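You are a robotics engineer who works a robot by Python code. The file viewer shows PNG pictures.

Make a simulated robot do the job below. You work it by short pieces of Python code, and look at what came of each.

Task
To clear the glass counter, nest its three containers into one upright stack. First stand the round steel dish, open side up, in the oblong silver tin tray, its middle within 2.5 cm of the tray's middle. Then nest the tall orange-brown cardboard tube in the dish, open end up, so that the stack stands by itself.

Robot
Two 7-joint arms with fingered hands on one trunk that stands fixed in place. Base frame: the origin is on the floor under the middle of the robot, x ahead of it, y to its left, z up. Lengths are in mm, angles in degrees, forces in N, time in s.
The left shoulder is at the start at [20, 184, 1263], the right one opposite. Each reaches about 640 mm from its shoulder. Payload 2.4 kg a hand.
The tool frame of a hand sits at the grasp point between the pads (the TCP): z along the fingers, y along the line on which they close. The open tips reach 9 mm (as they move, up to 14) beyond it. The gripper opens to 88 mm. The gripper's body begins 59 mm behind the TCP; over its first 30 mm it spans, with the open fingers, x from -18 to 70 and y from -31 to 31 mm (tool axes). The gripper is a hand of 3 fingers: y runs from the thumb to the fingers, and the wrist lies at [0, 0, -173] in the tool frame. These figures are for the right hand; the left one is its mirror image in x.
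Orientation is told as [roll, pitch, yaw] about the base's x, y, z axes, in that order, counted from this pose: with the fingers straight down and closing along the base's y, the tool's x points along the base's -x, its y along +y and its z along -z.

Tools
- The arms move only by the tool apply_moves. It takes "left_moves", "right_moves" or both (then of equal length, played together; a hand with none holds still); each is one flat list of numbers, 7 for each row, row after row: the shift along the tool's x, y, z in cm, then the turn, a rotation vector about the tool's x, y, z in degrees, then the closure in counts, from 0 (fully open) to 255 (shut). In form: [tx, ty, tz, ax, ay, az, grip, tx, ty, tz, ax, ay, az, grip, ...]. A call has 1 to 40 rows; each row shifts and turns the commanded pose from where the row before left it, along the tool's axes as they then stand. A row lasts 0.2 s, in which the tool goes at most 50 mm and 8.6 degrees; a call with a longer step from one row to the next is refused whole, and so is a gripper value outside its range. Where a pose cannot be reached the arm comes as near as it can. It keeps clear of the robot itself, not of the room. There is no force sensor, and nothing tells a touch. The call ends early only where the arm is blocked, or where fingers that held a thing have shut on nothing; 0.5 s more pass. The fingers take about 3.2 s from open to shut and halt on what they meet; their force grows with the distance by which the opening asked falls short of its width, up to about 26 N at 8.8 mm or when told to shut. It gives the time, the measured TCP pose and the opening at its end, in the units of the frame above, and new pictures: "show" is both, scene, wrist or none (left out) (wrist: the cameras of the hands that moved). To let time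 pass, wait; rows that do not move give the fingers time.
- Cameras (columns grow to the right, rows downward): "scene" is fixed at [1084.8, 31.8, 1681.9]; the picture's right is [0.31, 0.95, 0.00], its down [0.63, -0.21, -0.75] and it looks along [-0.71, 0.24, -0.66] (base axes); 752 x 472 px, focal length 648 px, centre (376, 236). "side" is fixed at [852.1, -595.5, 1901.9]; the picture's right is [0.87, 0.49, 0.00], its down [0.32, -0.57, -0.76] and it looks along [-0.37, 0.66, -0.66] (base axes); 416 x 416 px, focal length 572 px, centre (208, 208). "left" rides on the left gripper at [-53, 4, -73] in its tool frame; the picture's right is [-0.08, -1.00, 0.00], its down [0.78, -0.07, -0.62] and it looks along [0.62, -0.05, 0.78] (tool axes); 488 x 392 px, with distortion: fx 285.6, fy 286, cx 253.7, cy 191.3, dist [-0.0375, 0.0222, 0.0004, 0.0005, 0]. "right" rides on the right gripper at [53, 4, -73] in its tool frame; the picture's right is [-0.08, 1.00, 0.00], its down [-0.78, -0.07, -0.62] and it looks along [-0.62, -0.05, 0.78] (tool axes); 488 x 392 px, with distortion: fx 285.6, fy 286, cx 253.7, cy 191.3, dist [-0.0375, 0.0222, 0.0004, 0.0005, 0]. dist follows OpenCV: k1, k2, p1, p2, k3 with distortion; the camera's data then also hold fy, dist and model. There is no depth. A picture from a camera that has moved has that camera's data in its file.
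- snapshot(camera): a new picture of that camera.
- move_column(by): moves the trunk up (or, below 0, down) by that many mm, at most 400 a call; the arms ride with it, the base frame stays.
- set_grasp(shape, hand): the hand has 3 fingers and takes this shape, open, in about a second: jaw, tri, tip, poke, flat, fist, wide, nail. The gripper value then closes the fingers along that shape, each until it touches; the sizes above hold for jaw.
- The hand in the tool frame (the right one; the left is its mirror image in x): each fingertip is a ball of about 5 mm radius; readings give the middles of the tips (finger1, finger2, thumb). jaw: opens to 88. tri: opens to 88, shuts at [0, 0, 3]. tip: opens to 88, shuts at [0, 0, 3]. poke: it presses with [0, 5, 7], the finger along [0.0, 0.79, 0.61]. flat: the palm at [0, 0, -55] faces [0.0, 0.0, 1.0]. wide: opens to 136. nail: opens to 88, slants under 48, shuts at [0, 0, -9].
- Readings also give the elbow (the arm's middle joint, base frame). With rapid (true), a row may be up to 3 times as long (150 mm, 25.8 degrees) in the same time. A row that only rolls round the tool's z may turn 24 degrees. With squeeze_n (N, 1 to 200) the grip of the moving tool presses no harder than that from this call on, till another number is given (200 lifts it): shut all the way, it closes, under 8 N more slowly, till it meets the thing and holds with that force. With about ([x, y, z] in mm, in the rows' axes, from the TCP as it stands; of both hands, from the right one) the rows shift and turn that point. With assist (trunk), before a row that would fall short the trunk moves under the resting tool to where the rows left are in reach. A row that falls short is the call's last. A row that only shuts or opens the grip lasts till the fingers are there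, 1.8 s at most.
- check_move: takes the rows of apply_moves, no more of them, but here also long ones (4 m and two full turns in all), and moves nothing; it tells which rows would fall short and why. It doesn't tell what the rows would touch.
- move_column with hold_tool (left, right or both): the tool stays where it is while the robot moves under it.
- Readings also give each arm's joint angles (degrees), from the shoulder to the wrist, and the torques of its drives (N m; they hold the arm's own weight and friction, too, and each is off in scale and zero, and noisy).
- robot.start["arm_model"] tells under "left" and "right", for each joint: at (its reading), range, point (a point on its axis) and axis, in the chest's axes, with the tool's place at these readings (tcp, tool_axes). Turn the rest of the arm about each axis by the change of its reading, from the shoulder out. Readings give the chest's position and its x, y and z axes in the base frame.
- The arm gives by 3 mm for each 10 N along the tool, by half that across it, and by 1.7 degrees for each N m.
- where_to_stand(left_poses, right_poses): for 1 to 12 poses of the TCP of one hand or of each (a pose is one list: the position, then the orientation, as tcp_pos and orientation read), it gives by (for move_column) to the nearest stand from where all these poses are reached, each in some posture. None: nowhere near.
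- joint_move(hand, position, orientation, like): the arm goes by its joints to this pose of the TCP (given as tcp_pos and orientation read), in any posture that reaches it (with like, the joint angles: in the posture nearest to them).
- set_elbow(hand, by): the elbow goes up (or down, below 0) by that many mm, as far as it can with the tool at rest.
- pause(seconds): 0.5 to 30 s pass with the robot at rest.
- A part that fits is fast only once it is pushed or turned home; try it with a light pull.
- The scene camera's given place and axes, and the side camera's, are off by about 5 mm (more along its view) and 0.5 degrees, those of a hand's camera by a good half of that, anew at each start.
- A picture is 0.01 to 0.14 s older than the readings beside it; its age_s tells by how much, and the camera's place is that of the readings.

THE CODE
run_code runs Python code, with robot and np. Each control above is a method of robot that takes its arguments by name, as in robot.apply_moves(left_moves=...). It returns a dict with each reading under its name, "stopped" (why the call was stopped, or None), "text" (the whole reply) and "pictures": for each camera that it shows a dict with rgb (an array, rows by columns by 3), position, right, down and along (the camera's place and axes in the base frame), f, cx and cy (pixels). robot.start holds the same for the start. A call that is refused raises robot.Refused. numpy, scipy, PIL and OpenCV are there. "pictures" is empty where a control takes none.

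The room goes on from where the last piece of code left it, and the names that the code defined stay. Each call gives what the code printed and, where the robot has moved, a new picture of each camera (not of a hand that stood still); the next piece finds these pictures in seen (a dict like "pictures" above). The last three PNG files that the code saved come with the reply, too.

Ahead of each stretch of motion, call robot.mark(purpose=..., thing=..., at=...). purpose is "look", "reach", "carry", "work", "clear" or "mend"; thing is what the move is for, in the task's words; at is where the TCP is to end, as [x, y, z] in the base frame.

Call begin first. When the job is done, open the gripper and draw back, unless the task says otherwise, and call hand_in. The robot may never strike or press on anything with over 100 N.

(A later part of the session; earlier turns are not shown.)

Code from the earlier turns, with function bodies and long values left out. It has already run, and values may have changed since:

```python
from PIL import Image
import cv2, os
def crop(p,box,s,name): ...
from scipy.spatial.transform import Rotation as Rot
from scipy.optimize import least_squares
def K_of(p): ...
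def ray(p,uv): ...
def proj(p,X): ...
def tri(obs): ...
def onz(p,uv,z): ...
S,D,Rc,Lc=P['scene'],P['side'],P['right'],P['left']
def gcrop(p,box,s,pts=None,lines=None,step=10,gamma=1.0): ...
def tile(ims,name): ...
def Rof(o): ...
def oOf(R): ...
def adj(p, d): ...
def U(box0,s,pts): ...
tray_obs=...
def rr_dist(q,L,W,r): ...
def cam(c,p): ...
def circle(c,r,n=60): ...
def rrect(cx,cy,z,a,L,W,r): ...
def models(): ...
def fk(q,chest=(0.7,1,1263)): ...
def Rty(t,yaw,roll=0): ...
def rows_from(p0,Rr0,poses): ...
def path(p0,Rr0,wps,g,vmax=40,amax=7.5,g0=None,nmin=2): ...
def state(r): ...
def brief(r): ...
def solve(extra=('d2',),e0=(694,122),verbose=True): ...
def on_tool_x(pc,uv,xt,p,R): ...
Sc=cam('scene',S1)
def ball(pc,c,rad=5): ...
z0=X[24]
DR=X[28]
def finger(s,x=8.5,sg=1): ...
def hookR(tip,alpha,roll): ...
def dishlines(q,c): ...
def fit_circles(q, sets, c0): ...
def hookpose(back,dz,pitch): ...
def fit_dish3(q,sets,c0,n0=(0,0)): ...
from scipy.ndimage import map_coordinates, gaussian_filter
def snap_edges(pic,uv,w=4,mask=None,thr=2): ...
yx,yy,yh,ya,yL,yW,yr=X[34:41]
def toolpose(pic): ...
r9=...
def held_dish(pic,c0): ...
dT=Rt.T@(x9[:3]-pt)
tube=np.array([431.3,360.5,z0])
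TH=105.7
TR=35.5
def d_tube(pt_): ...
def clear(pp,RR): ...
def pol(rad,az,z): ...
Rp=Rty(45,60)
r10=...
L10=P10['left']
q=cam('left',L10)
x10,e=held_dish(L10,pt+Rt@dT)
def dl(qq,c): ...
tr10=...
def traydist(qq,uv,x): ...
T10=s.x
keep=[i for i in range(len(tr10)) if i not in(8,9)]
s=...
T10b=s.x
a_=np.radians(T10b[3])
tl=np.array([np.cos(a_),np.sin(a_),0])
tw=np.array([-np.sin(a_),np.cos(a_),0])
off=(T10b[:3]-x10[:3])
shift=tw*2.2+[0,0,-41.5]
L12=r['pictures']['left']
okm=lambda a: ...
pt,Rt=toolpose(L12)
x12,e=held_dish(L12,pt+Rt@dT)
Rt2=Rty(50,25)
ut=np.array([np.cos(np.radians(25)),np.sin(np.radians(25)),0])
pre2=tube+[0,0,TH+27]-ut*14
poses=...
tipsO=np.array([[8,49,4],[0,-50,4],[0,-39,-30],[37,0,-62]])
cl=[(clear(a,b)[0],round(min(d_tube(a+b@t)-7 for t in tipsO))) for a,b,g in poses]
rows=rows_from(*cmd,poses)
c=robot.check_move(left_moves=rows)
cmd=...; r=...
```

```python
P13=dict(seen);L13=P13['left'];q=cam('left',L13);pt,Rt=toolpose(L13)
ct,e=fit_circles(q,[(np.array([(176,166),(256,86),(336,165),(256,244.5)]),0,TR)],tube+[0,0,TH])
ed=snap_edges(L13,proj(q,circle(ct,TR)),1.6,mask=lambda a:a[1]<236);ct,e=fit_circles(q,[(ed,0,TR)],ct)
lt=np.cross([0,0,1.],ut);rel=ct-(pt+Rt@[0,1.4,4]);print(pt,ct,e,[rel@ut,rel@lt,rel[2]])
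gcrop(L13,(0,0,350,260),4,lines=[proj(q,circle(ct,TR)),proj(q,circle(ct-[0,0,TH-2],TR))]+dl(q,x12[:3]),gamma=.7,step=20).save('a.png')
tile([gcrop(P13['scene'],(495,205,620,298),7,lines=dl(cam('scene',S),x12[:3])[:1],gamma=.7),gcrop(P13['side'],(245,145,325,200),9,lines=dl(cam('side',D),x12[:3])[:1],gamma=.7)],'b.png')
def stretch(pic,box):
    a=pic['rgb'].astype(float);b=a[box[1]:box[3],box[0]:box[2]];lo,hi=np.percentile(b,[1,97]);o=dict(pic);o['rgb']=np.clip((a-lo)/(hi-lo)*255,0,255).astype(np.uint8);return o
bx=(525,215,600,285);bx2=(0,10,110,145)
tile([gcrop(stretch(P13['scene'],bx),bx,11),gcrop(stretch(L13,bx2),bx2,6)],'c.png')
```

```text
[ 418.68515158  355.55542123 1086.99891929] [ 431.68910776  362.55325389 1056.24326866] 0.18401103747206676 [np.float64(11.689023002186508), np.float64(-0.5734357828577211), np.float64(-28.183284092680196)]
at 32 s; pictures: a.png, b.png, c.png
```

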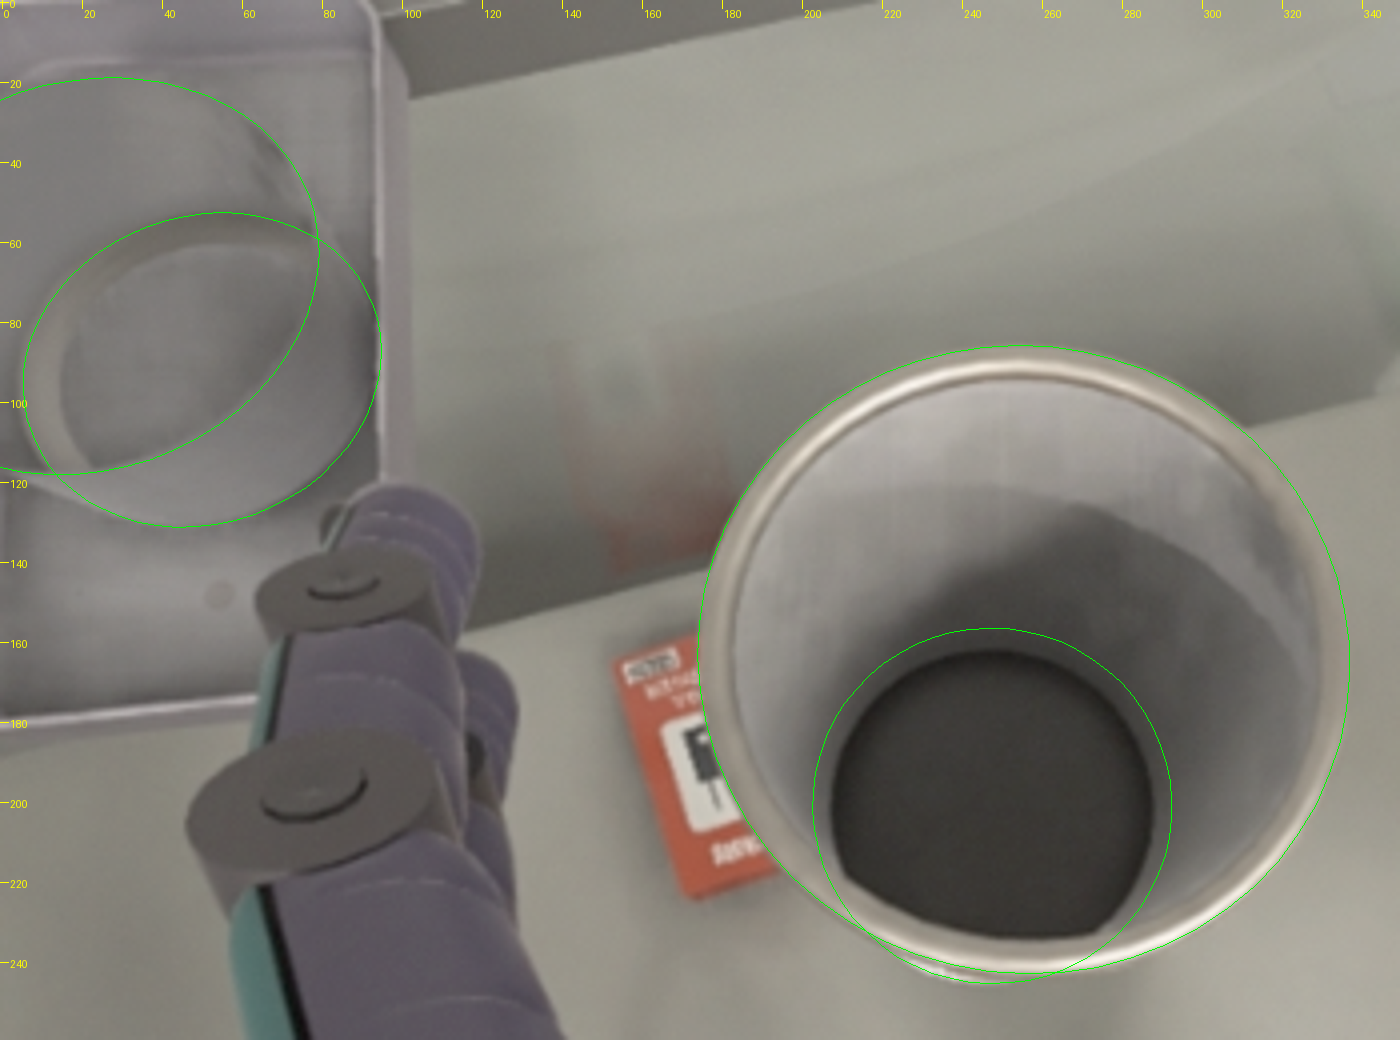

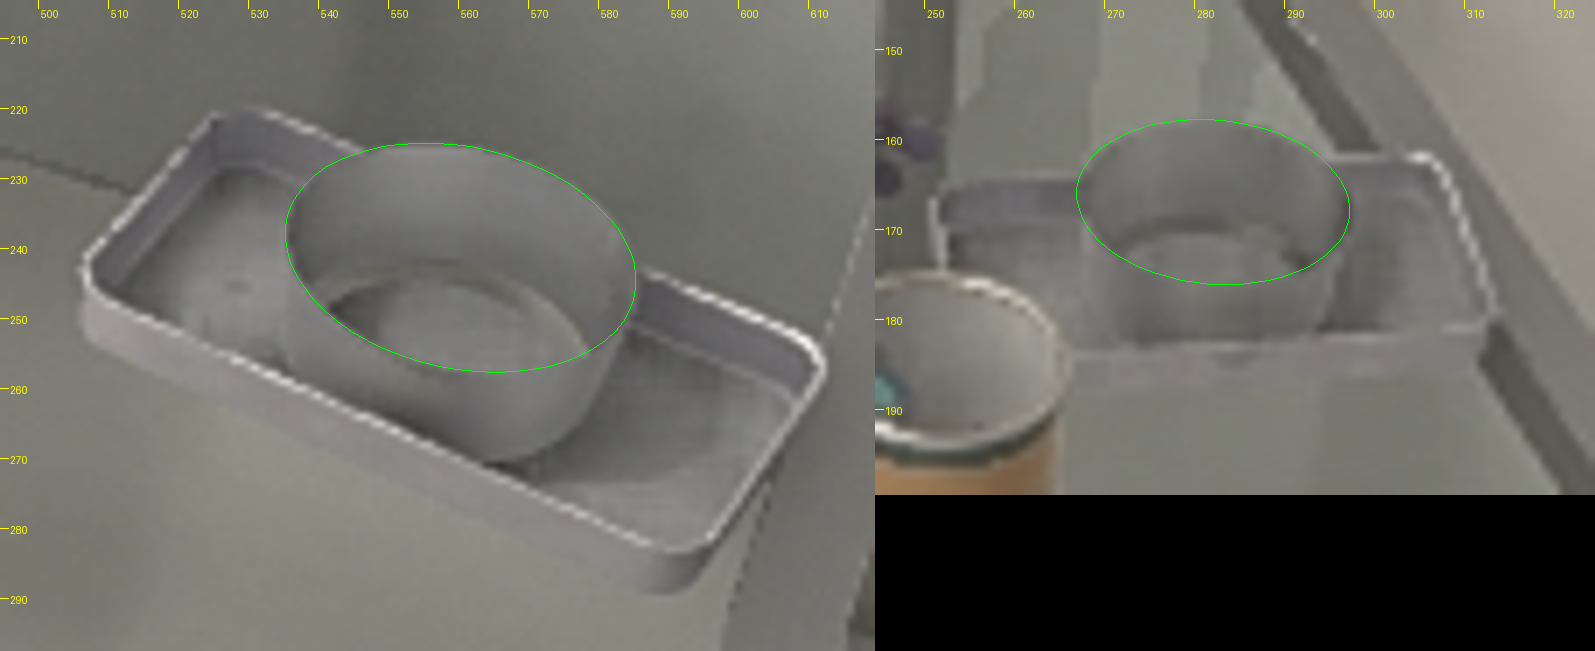

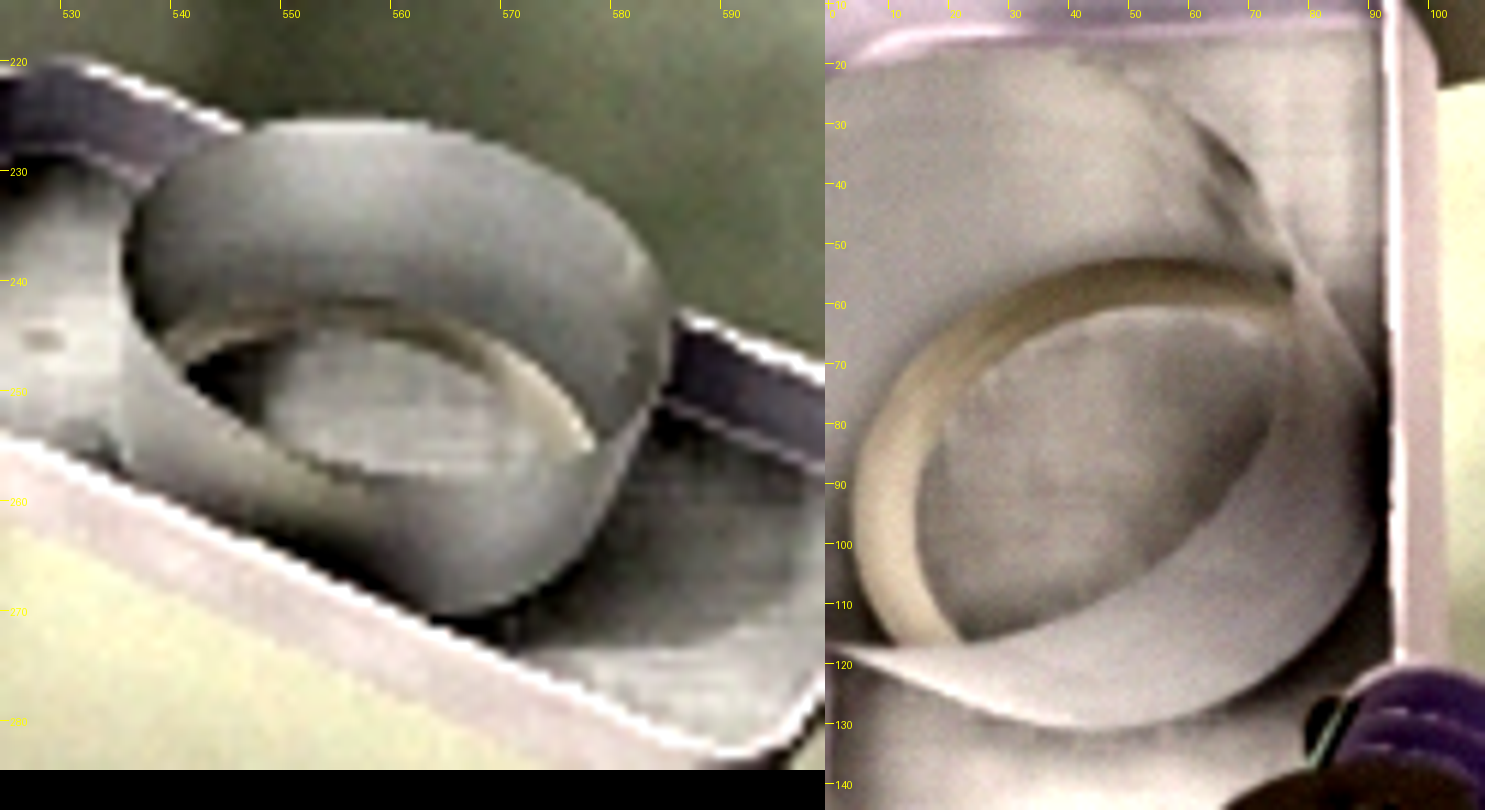

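```python
gp=cmd[0]+ut*10.5+lt*-.5+[0,0,-47]
robot.mark(purpose='reach',thing='cardboard tube',at=[float(v) for v in gp.round()])
poses=path(cmd[0],cmd[1],[(gp,Rt2)],0,vmax=14)
r=robot.apply_moves(left_moves=rows_from(*cmd,poses),show='wrist');cmd=poses[-1][:2];brief(r);r14=r;L14=r['pictures']['left']
q=cam('left',L14);pt,Rt=toolpose(L14)
def tube_floor(pic,zf):
    g=pic['rgb'].mean(2);m=(gaussian_filter(g,1)<np.percentile(g[150:260,200:310],5)+9).astype(np.uint8)
    n,lab=cv2.connectedComponents(m);c=max(cv2.findContours((lab==lab[205,250]).astype(np.uint8),cv2.RETR_EXTERNAL,cv2.CHAIN_APPROX_NONE)[0],key=len)[:,0]
    Xk=onz(cam('left',pic),c,zf);s=least_squares(lambda x:np.linalg.norm(Xk[:,:2]-x[:2],axis=1)-x[2],[*Xk[:,:2].mean(0),31],loss='soft_l1');return s.x,np.std(s.fun)
fl,e=tube_floor(L14,z0+3);rel=np.r_[fl[:2],0]-(pt+Rt@[0,1.4,4]);print(fl,e,rel@ut,rel@lt)
if r['stopped'] is None and 27<fl[2]<36 and -3<rel@ut<5 and abs(rel@lt)<3:
    r=robot.apply_moves(left_moves=[0,0,0,0,0,0,255],squeeze_n=8);brief(r);r15=r
gcrop(L14,(0,0,488,392),2,lines=[proj(q,circle(ct,TR))],gamma=.7,step=20).save('a.png')
```

```text
{'stopped': None, 'time_s': 33.0, 'left_tcp_pos': [428.3, 358.3, 1039.4], 'left_orientation': [0.6, -49.8, 24.8], 'left_grip_width': 87.3, 'left_shape': 'jaw', 'left_fingertips': [[-7.7, 49.9, 3.4], [7.4, 50.1, 4.5], [-0.3, -50.3, 2.2]], 'left_joint angles': [157.5, 3.1, -25.2, 102.3, 31.2, -6.9, 64.3], 'left_joint torques': [5.74, -2.23, -0.27, -2.71, 0.04, 0.16, 0.04], 'left_elbow': [131.7, 209.8, 1254.0], "left joints allow a turn about the tool's z of": [330.0, -140.0], 'chest position': [0.5, -0.0, 1040.2]}
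[466.64430192 376.215857   160.7345467 ] 22.658348830767057 39.681159046835326 -2.8010996330776754
at 33 s; pictures: scene, left, side, a.png
```

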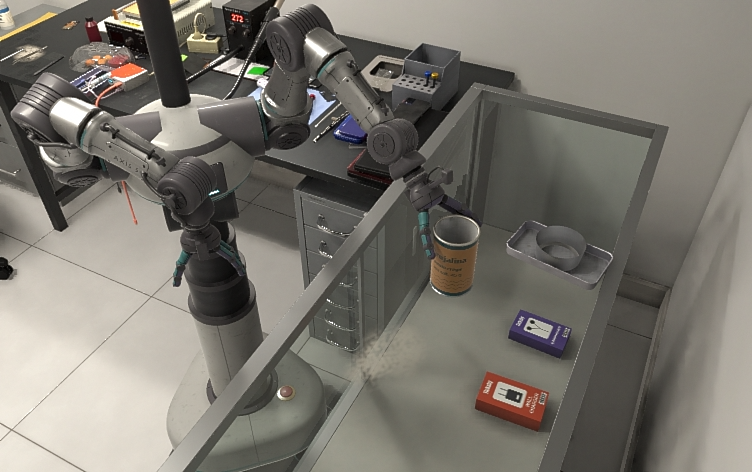

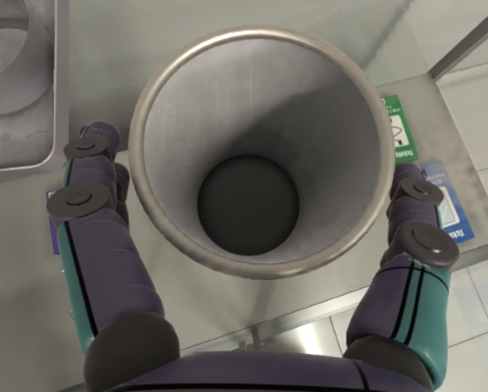

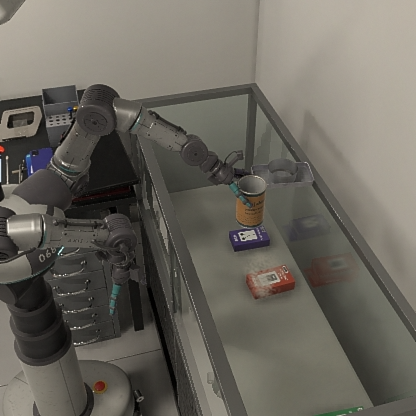

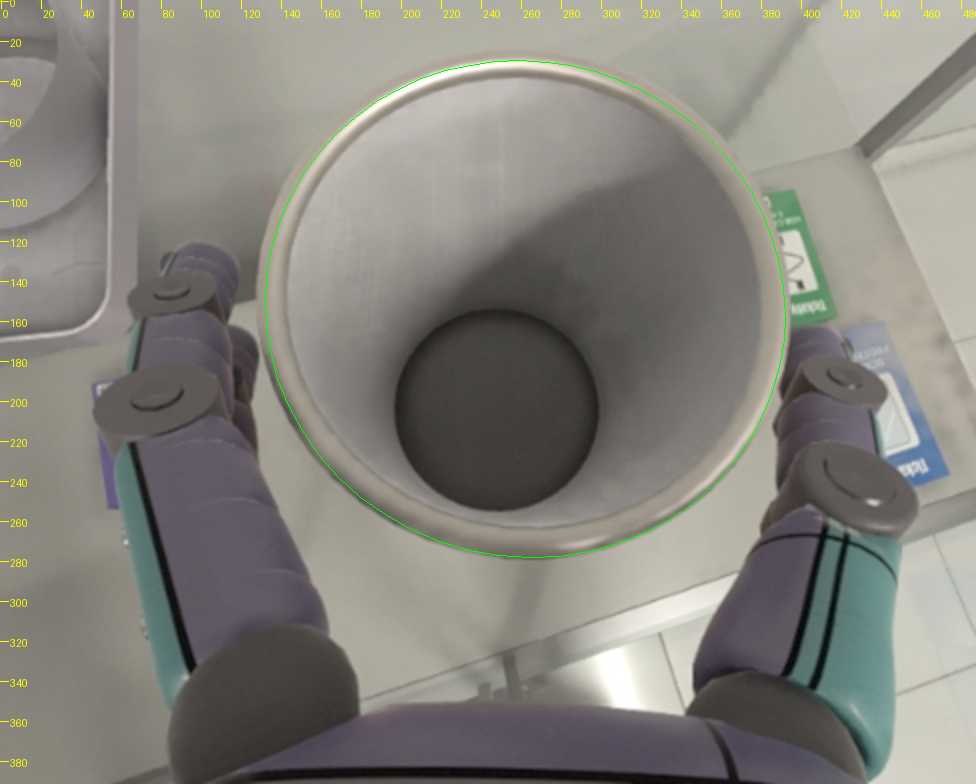

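```python
def held_tube(pic,c0,RF=None,tilt0=(0,0)):
    q=cam('left',pic);x=np.array(list(c0)+list(tilt0),float)
    for w in (7,4,2):
        Rd=Rot.from_rotvec([x[3],x[4],0],degrees=True)
        top=snap_edges(pic,proj(q,Rd.apply(circle((0,0,0),35.0))+x[:3]),min(w,4),mask=lambda a:(140<a[0]<380) or a[1]<150)
        inn=snap_edges(pic,proj(q,Rd.apply(circle((0,0,-TH+3),RF))+x[:3]),w)
        x,e=fit_dish3(q,[(None,top,0,35.0),(None,inn,-TH+3,RF)],x[:3],x[3:])
    Rd=Rot.from_rotvec([x[3],x[4],0],degrees=True)
    return x,e,x[:3]+Rd.apply([0,0,-TH]),np.vstack([top,inn])
c14,e=fit_circles(q,[(np.array([(128,150),(258,25),(394,155),(262,278.5)]),0,35.0)],ct);print(c14,e)
inn=snap_edges(L14,proj(q,circle(c14-[0,0,TH-3],31.5)),4);Xk=onz(q,inn,c14[2]-TH+3);RF=np.linalg.norm(Xk[:,:2]-Xk[:,:2].mean(0),axis=1).mean();print(RF,Xk.mean(0))
x14,e,b14,_=held_tube(L14,c14,RF);print(x14,e,b14,'bottom in tool',Rt.T@(b14-pt))
r=robot.apply_moves(left_moves=[0,0,0,0,0,0,255],squeeze_n=8,show='wrist');brief(r);r15=r;L15=r['pictures']['left']
pt,Rt=toolpose(L15);x15,e,b15,pp_=held_tube(L15,c14,RF);bT=Rt.T@(b15-pt);print(x15,e,b15,'bottom in tool',bT,pt)
gcrop(L15,(0,0,488,392),2,pts=pp_,gamma=.7,step=20).save('a.png')
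```

```text
[ 431.19857644  362.90428696 1059.02135181] 0.008466993674678711
31.45642801045018 [431.35002384 362.89926148 956.32135181]
[ 431.18  362.8  1059.51    0.05    0.41] 0.34 [430.42363321 362.89223985 953.81274648] bottom in tool [64.23846184  1.36197932 59.83771097]
{'stopped': None, 'time_s': 35.0, 'left_tcp_pos': [428.5, 358.5, 1039.1], 'left_orientation': [0.6, -49.8, 24.8], 'left_grip_width': 60.1, 'left_shape': 'jaw', 'left_fingertips': [[-7.6, 34.8, 2.9], [8.0, 34.6, 3.8], [-0.7, -37.2, 3.4]], 'left_joint angles': [157.4, 3.2, -25.2, 102.2, 31.2, -6.9, 64.3], 'left_joint torques': [6.1, -1.79, -0.31, -2.89, 0.03, 0.2, -0.01], 'left_elbow': [131.7, 209.8, 1254.0], "left joints allow a turn about the tool's z of": [330.0, -140.0], 'chest position': [0.5, -0.0, 1040.2]}
[ 431.26  362.04 1057.73    0.18    0.04] 0.53 [431.18620761 362.37206577 952.03054737] bottom in tool [65.20757242  0.53867785 60.82270101] [ 427.63323925  359.58745562 1041.0886239 ]
at 35 s; pictures: scene, left, side, a.png
```

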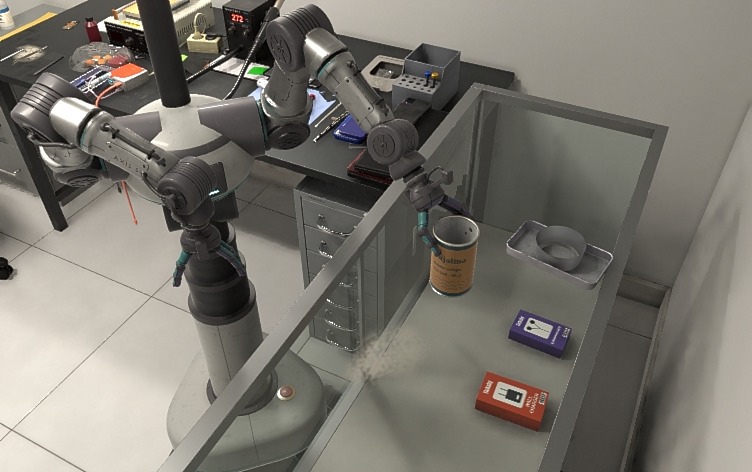

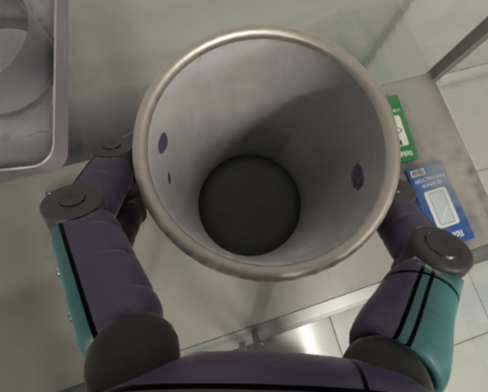

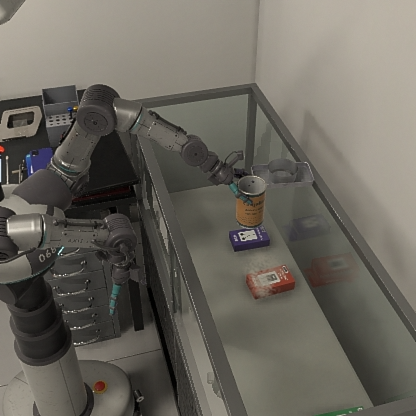

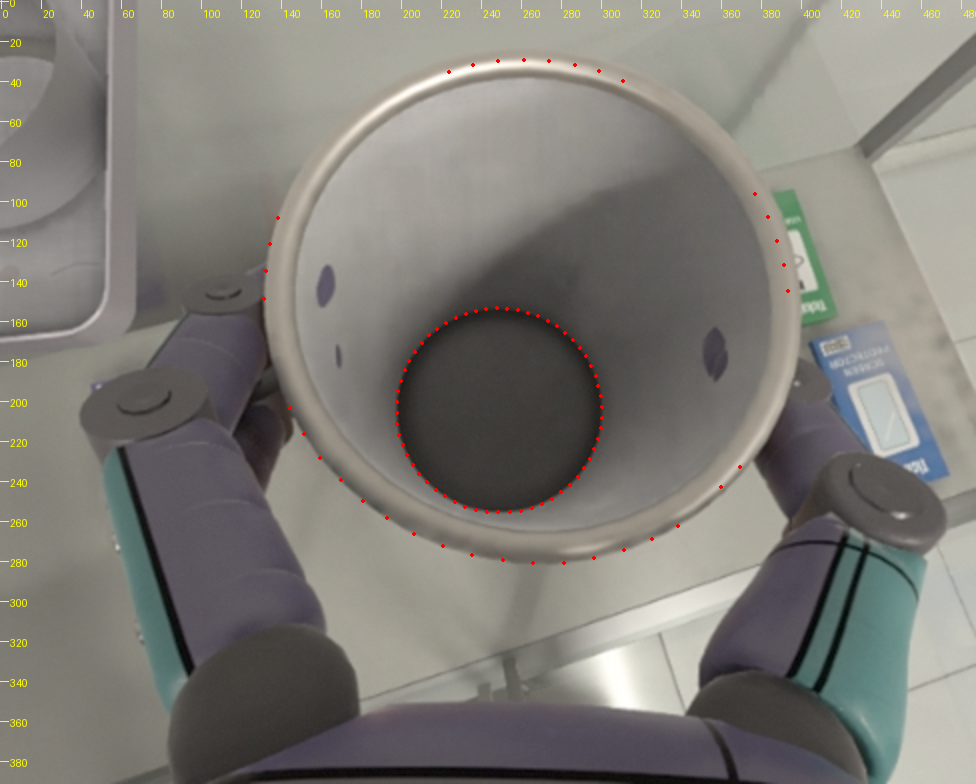

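```python
Rq=Rty(50,41)
offv=Rot.from_euler('z',16,degrees=True).apply(b15-pt)
hov2=np.array([433.1,550.1,0])-offv;hov2[2]=cmd[0][2]+42
poses=path(cmd[0],cmd[1],[(cmd[0]+[0,6,30],Rty(50,25.5)),((430,440,cmd[0][2]+60),Rty(50,32)),((hov2[0],hov2[1]-25,cmd[0][2]+55),Rty(50,39.5)),(hov2,Rq)],255,vmax=27,amax=5)
for a,b,g in poses:print(a.round(),clear(a,b)[2])
rows=rows_from(*cmd,poses);c=robot.check_move(left_moves=rows);print(c['text'])
zpick=cmd[0][2]
robot.mark(purpose='carry',thing='cardboard tube',at=[float(round(hov2[0])),float(round(hov2[1])),1041.])
if 'every row is in reach' in c['text']:
    r=robot.apply_moves(left_moves=rows);cmd=poses[-1][:2];brief(r);r16=r;print(cmd[0])
```

```text
[ 428.  359. 1050.] 334
[ 428.  364. 1068.] 343
[ 429.  379. 1081.] 355
[ 429.  405. 1092.] 370
[ 430.  433. 1098.] 385
[ 430.  457. 1098.] 398
[ 430.  483. 1097.] 410
[ 430.  508. 1095.] 423
[ 430.  528. 1092.] 434
[ 430.  540. 1084.] 439
[ 430.  546. 1080.] 441
every row is in reach
left fingertips at the last pose, as now bent (base frame): [[413.0, 577.0, 1086.0], [405.0, 570.0, 1074.0], [457.0, 519.0, 1080.0]]
{'stopped': None, 'time_s': 37.8, 'left_tcp_pos': [429.7, 546.8, 1082.2], 'left_orientation': [0.5, -50.1, 40.5], 'left_grip_width': 59.8, 'left_shape': 'jaw', 'left_fingertips': [[-7.6, 34.8, 2.9], [8.0, 34.6, 3.8], [-0.7, -37.2, 3.4]], 'left_joint angles': [136.4, 23.0, -46.4, 48.8, 28.5, -36.4, 75.5], 'left_joint torques': [7.92, -4.48, -0.64, -2.71, 0.06, 0.29, -0.03], 'left_elbow': [179.3, 293.0, 1180.9], "left joints allow a turn about the tool's z of": [280.0, -110.0], 'chest position': [0.5, -0.0, 1040.2]}
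[ 430.45221019  546.44393012 1080.26649817]
at 38 s; pictures: scene, left, side
```

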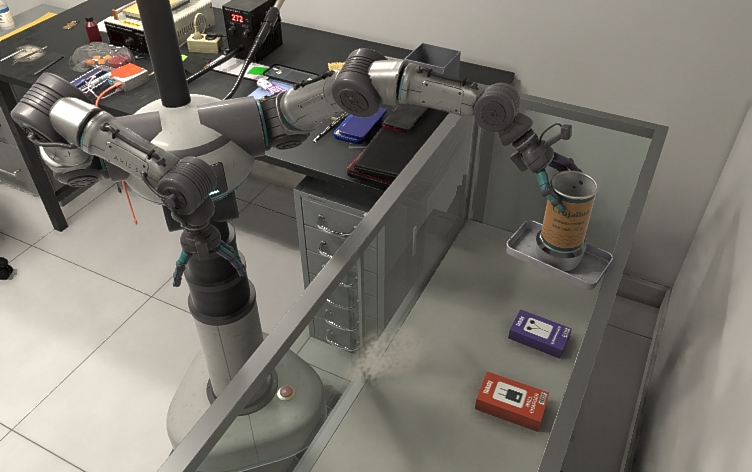

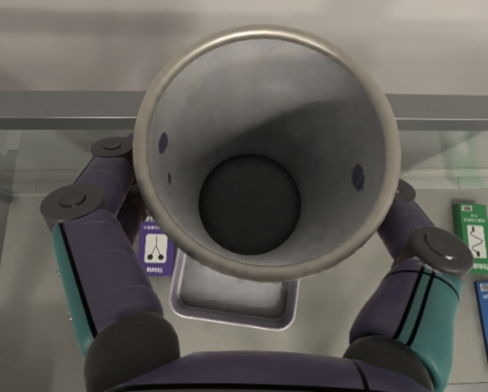

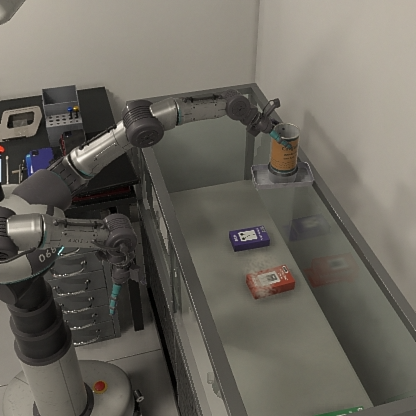

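```python
P16=dict(seen);L16=P16['left'];q=cam('left',L16);pt,Rt=toolpose(L16)
x16,e,b16,pp_=held_tube(L16,pt+Rt@bT+[0,0,TH],RF);print(x16,e,b16,pt)
# the tray as a common landmark: near end seen now and at the release of the dish
def fit_tray(pic,x0,mask):
    qq=cam('left',pic);x=np.array(x0,float);g=gaussian_filter(pic['rgb'].mean(2),.8)
    for w in(7,4):
        pts=rrect(*x);s_=np.r_[0,np.cumsum(np.linalg.norm(np.diff(pts,axis=0),axis=1))];ss=np.arange(0,s_[-1],3)
        uv=proj(qq,np.stack([np.interp(ss,s_,pts[:,k]) for k in range(3)],1));t=np.gradient(uv,axis=0);n=np.stack([t[:,1],-t[:,0]],1);n/=np.linalg.norm(n,axis=1,keepdims=True)
        ed=snap_edges(pic,uv,w,mask=mask)
        s=least_squares(lambda y:traydist(qq,ed,np.r_[y[:2],x[2],y[2],x[4:]])[0],[x[0],x[1],x[3]],loss='soft_l1',f_scale=.5);x[[0,1,3]]=s.x
    return x,ed
Ta,ea=fit_tray(L16,[433.5,552.5,964.4,36.4,157.5,88.3,14],lambda a:a[1]>272 and a[0]>165)
Tb,eb=fit_tray(L12,[433,552,964.4,36.4,157.5,88.3,14],lambda a:np.hypot(a[0]-250,a[1]-160)>140 and (a[1]<150 and a[0]>170 or (280<a[0]<340 and a[1]<345) or (a[0]<58 and a[1]>255)))
print('tray now',Ta.round(1),'tube-tray',b16[:2]-Ta[:2]);print('tray then',Tb.round(1),'dish-tray',x12[:2]-Tb[:2])
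tile([gcrop(L16,(0,0,488,392),2,pts=ea,lines=[proj(q,rrect(*Ta))],gamma=.7,step=0),gcrop(L12,(0,0,488,392),2,pts=eb,lines=[proj(cam('left',L12),rrect(*Tb))],gamma=.7,step=0)],'a.png')
def tl_(qq): return [proj(qq,circle(x16[:3],35)),proj(qq,circle(b16,35)),proj(qq,circle(x12[:3],DR))]
tile([gcrop(P16['scene'],(515,162,615,285),7,lines=tl_(cam('scene',S)),gamma=.7),gcrop(P16['side'],(250,115,320,195),11,lines=tl_(cam('side',D)),gamma=.7)],'b.png')
```

```text
[ 431.61  549.82 1097.95    0.55   -0.79] 0.78 [433.06733373 550.83459943 992.26491701] [ 429.45015984  546.41393048 1082.34058272]
tray now [433.2 552.9 964.4  35.2 157.5  88.3  14. ] tube-tray [-0.16440254 -2.10325752]
tray then [432.8 550.9 964.4  35.8 157.5  88.3  14. ] dish-tray [ 0.13398812 -0.96392191]
at 38 s; pictures: a.png, b.png
```

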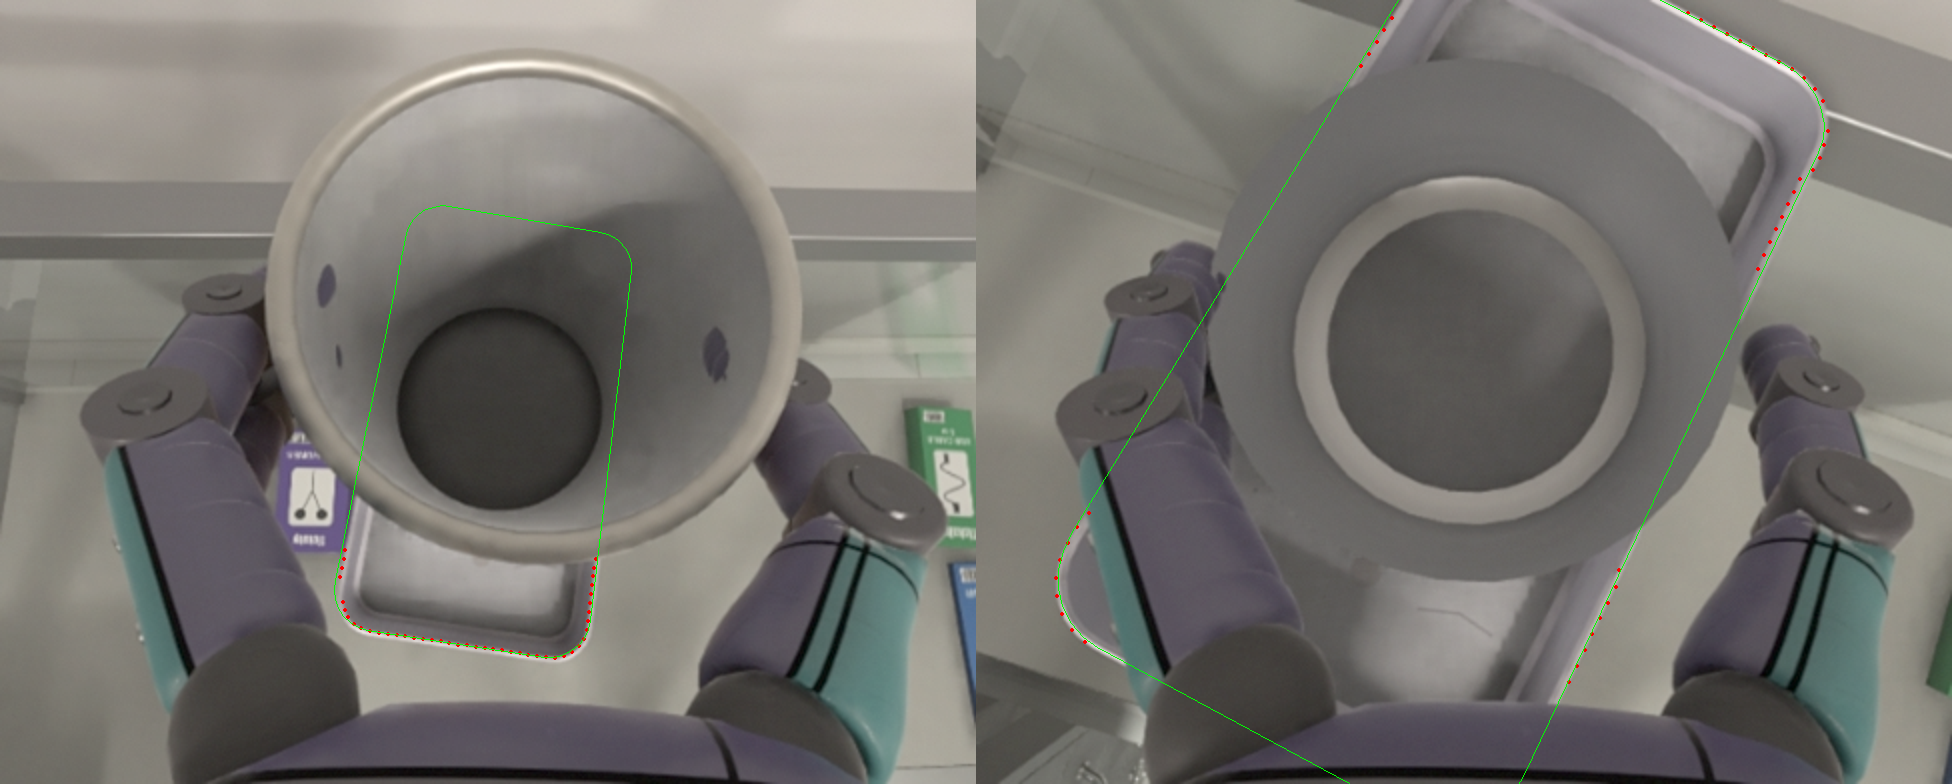

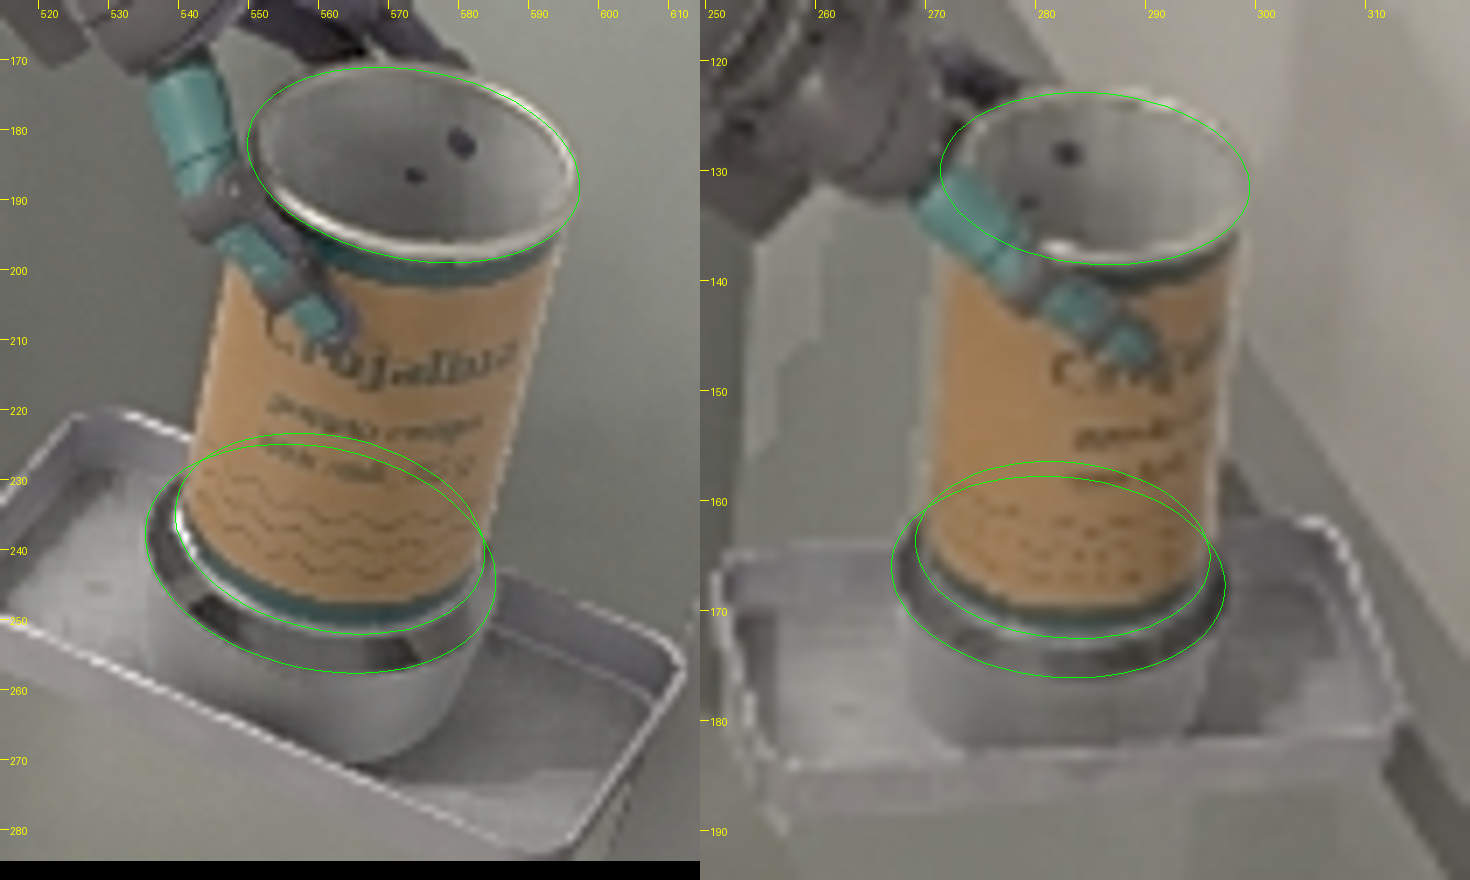

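```python
shift=np.array([0,.3,-40.5])
robot.mark(purpose='carry',thing='cardboard tube',at=[float(v) for v in (state(r16)[0]+shift).round()])
poses=[(cmd[0]+shift*[a,a,b],Rq,255) for a,b in[(.6,.1),(1,.3),(1,.53),(1,.72),(1,.86),(1,.95),(1,1)]]
r=robot.apply_moves(left_moves=rows_from(*cmd,poses),show='both');cmd=poses[-1][:2];brief(r);r17=r;P17=r['pictures']
pt,Rt=toolpose(P17['left']);x17,e,b17,pp_=held_tube(P17['left'],pt+Rt@bT+[0,0,TH],RF);print(x17,e,b17,pt,cmd[0])
gcrop(P17['scene'],(495,170,620,298),7,lines=[proj(Sc,circle(x12[:3],DR))],gamma=.7).save('a.png')
```

```text
{'stopped': None, 'time_s': 39.6, 'left_tcp_pos': [429.5, 546.1, 1045.4], 'left_orientation': [0.1, -50.5, 40.8], 'left_grip_width': 58.9, 'left_shape': 'jaw', 'left_fingertips': [[-7.8, 34.5, 3.0], [8.0, 34.6, 3.8], [-0.7, -37.2, 3.4]], 'left_joint angles': [136.1, 23.5, -42.7, 56.8, 29.7, -27.4, 71.8], 'left_joint torques': [2.94, -0.75, 0.74, 1.59, -0.09, -0.86, -0.05], 'left_elbow': [180.2, 296.9, 1183.7], "left joints allow a turn about the tool's z of": [290.0, -110.0], 'chest position': [0.5, -0.6, 1042.2]}
Traceback (most recent call last):
  File "code32", line 8, in held_tube
    x,e=fit_dish3(q,[(None,top,0,35.0),(None,inn,-TH+3,RF)],x[:3],x[3:])
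        ~~~~~~~~~^^^^^^^^^^^^^^^^^^^^^^^^^^^^^^^^^^^^^^^^^^^^^^^^^^^^^^^
  File "code18", line 10, in fit_dish3
    s=least_squares(res,list(c0)+list(n0));return s.x.round(2),np.sqrt(np.mean(s.fun**2)).round(2)
  File "code18", line 7, in res
    c=x[:3]+n*dz;d=ray(qq,uv);Xk=qq['position']+d*(((c-qq['position'])@n)/(d@n))[:,None]
                   ~~~^^^^^^^
  File "code2", line 8, in ray
    n=cv2.undistortPoints(uv,K_of(p),d).reshape(-1,2)
      ~~~~~~~~~~~~~~~~~~~^^^^^^^^^^^^^^
cv2.error: OpenCV(4.12.0) /io/opencv/modules/calib3d/src/undistort.dispatch.cpp:347: error: (-215:Assertion failed) CV_IS_MAT(_src) && CV_IS_MAT(_dst) && (_src->rows == 1 || _src->cols == 1) && (_dst->rows == 1 || _dst->cols == 1) && _src->cols + _src->rows - 1 == _dst->rows + _dst->cols - 1 && (CV_MAT_TYPE(_src->type) == CV_32FC2 || CV_MAT_TYPE(_src->type) == CV_64FC2) && (CV_MAT_TYPE(_dst->type) == CV_32FC2 || CV_MAT_TYPE(_dst->type) == CV_64FC2) in function 'cvUndistortPointsInternal'
at 40 s; pictures: scene, left, side
```

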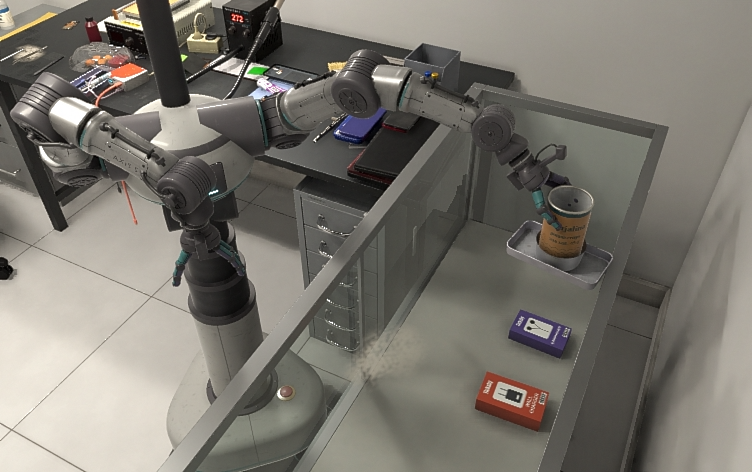

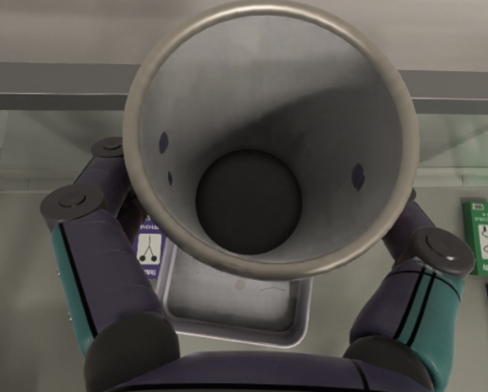

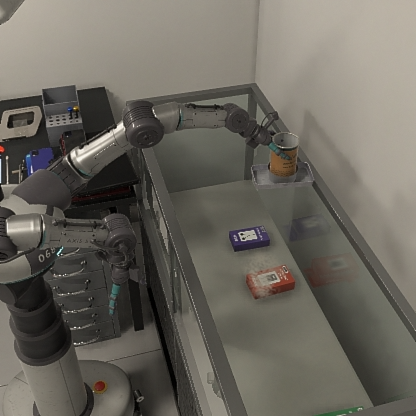

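```python
P17=dict(seen);L17=P17['left'];q=cam('left',L17);pt,Rt=toolpose(L17)
def dark_ring(pic,uv,w):
    g=gaussian_filter(pic['rgb'].astype(float)[...,2],.7);t=np.gradient(uv,axis=0);n=np.stack([t[:,1],-t[:,0]],1);n/=np.linalg.norm(n,axis=1,keepdims=True);s=np.arange(-w,w+.01,.25);o=[]
    for a,b in zip(uv,n):
        pts=a+np.outer(s,b);v=map_coordinates(g,pts.T[::-1],order=1);i=v.argmin()
        if 0<i<len(s)-1:o.append(pts[i])
    return np.array(o)
def held_tube2(pic,box):
    qq=cam('left',pic);RI=31.8
    c,e=fit_circles(qq,[(np.array(box,float),0,RI)],toolpose(pic)[0]+[0,0,20]);x=np.r_[c,0,0]
    for w in(4,3,2):
        Rd=Rot.from_rotvec([x[3],x[4],0],degrees=True)
        top=dark_ring(pic,proj(qq,Rd.apply(circle((0,0,0),RI))+x[:3]),w)
        inn=snap_edges(pic,proj(qq,Rd.apply(circle((0,0,-TH+4),RF))+x[:3]),w+2)
        x,e=fit_dish3(qq,[(None,top,0,RI),(None,inn,-TH+4,RF)],x[:3],x[3:])
    return x,e,(x[:3]+Rot.from_rotvec([x[3],x[4],0],degrees=True).apply([0,0,-TH+1])).round(1),np.vstack([top,inn])
for pic,bx in((L14,[(142,150),(258,37),(381,155),(262,264)]),(L16,[(147,150),(262,38),(387,155),(266,266)]),(L17,[(139,135),(268,14),(404,140),(272,263)])):
    o=held_tube2(pic,bx);print(o[:3],toolpose(pic)[0].round(1))
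Tc,ec=fit_tray(L17,Ta,lambda a:a[1]>275 and a[0]>170);print(Tc)
gcrop(L17,(60,0,440,370),3,pts=np.vstack([o[3],ec]),gamma=.7,step=20).save('a.png')
def tl2(qq): return [proj(qq,circle(o[0][:3],35)),proj(qq,circle(x12[:3],DR))]
tile([gcrop(P17['scene'],(515,175,615,285),8,lines=tl2(cam('scene',S)),gamma=.7),gcrop(P17['side'],(250,120,320,195),11,lines=tl2(cam('side',D)),gamma=.7)],'b.png')
tile([gcrop(P17['scene'],(525,215,600,280),11,gamma=.7),gcrop(P17['side'],(260,150,305,190),17,gamma=.7)],'c.png')
```

```text
(array([ 431.41,  363.13, 1057.97,   -0.1 ,    0.48]), np.float64(0.34), array([430.5, 362.9, 953.3])) [ 427.3  359.4 1041.5]
(array([ 432.9 ,  549.52, 1099.4 ,    0.61,    0.07]), np.float64(0.24), array([432.8, 550.6, 994.7])) [ 429.5  546.4 1082.3]
(array([ 434.42,  548.7 , 1071.89,    0.69,    0.38]), np.float64(0.31), array([433.7, 550. , 967.2])) [ 430.1  545.2 1047.1]
[433.65006324 552.21506581 964.4         35.47527344 157.5
  88.3         14.        ]
at 40 s; pictures: a.png, b.png, c.png
```

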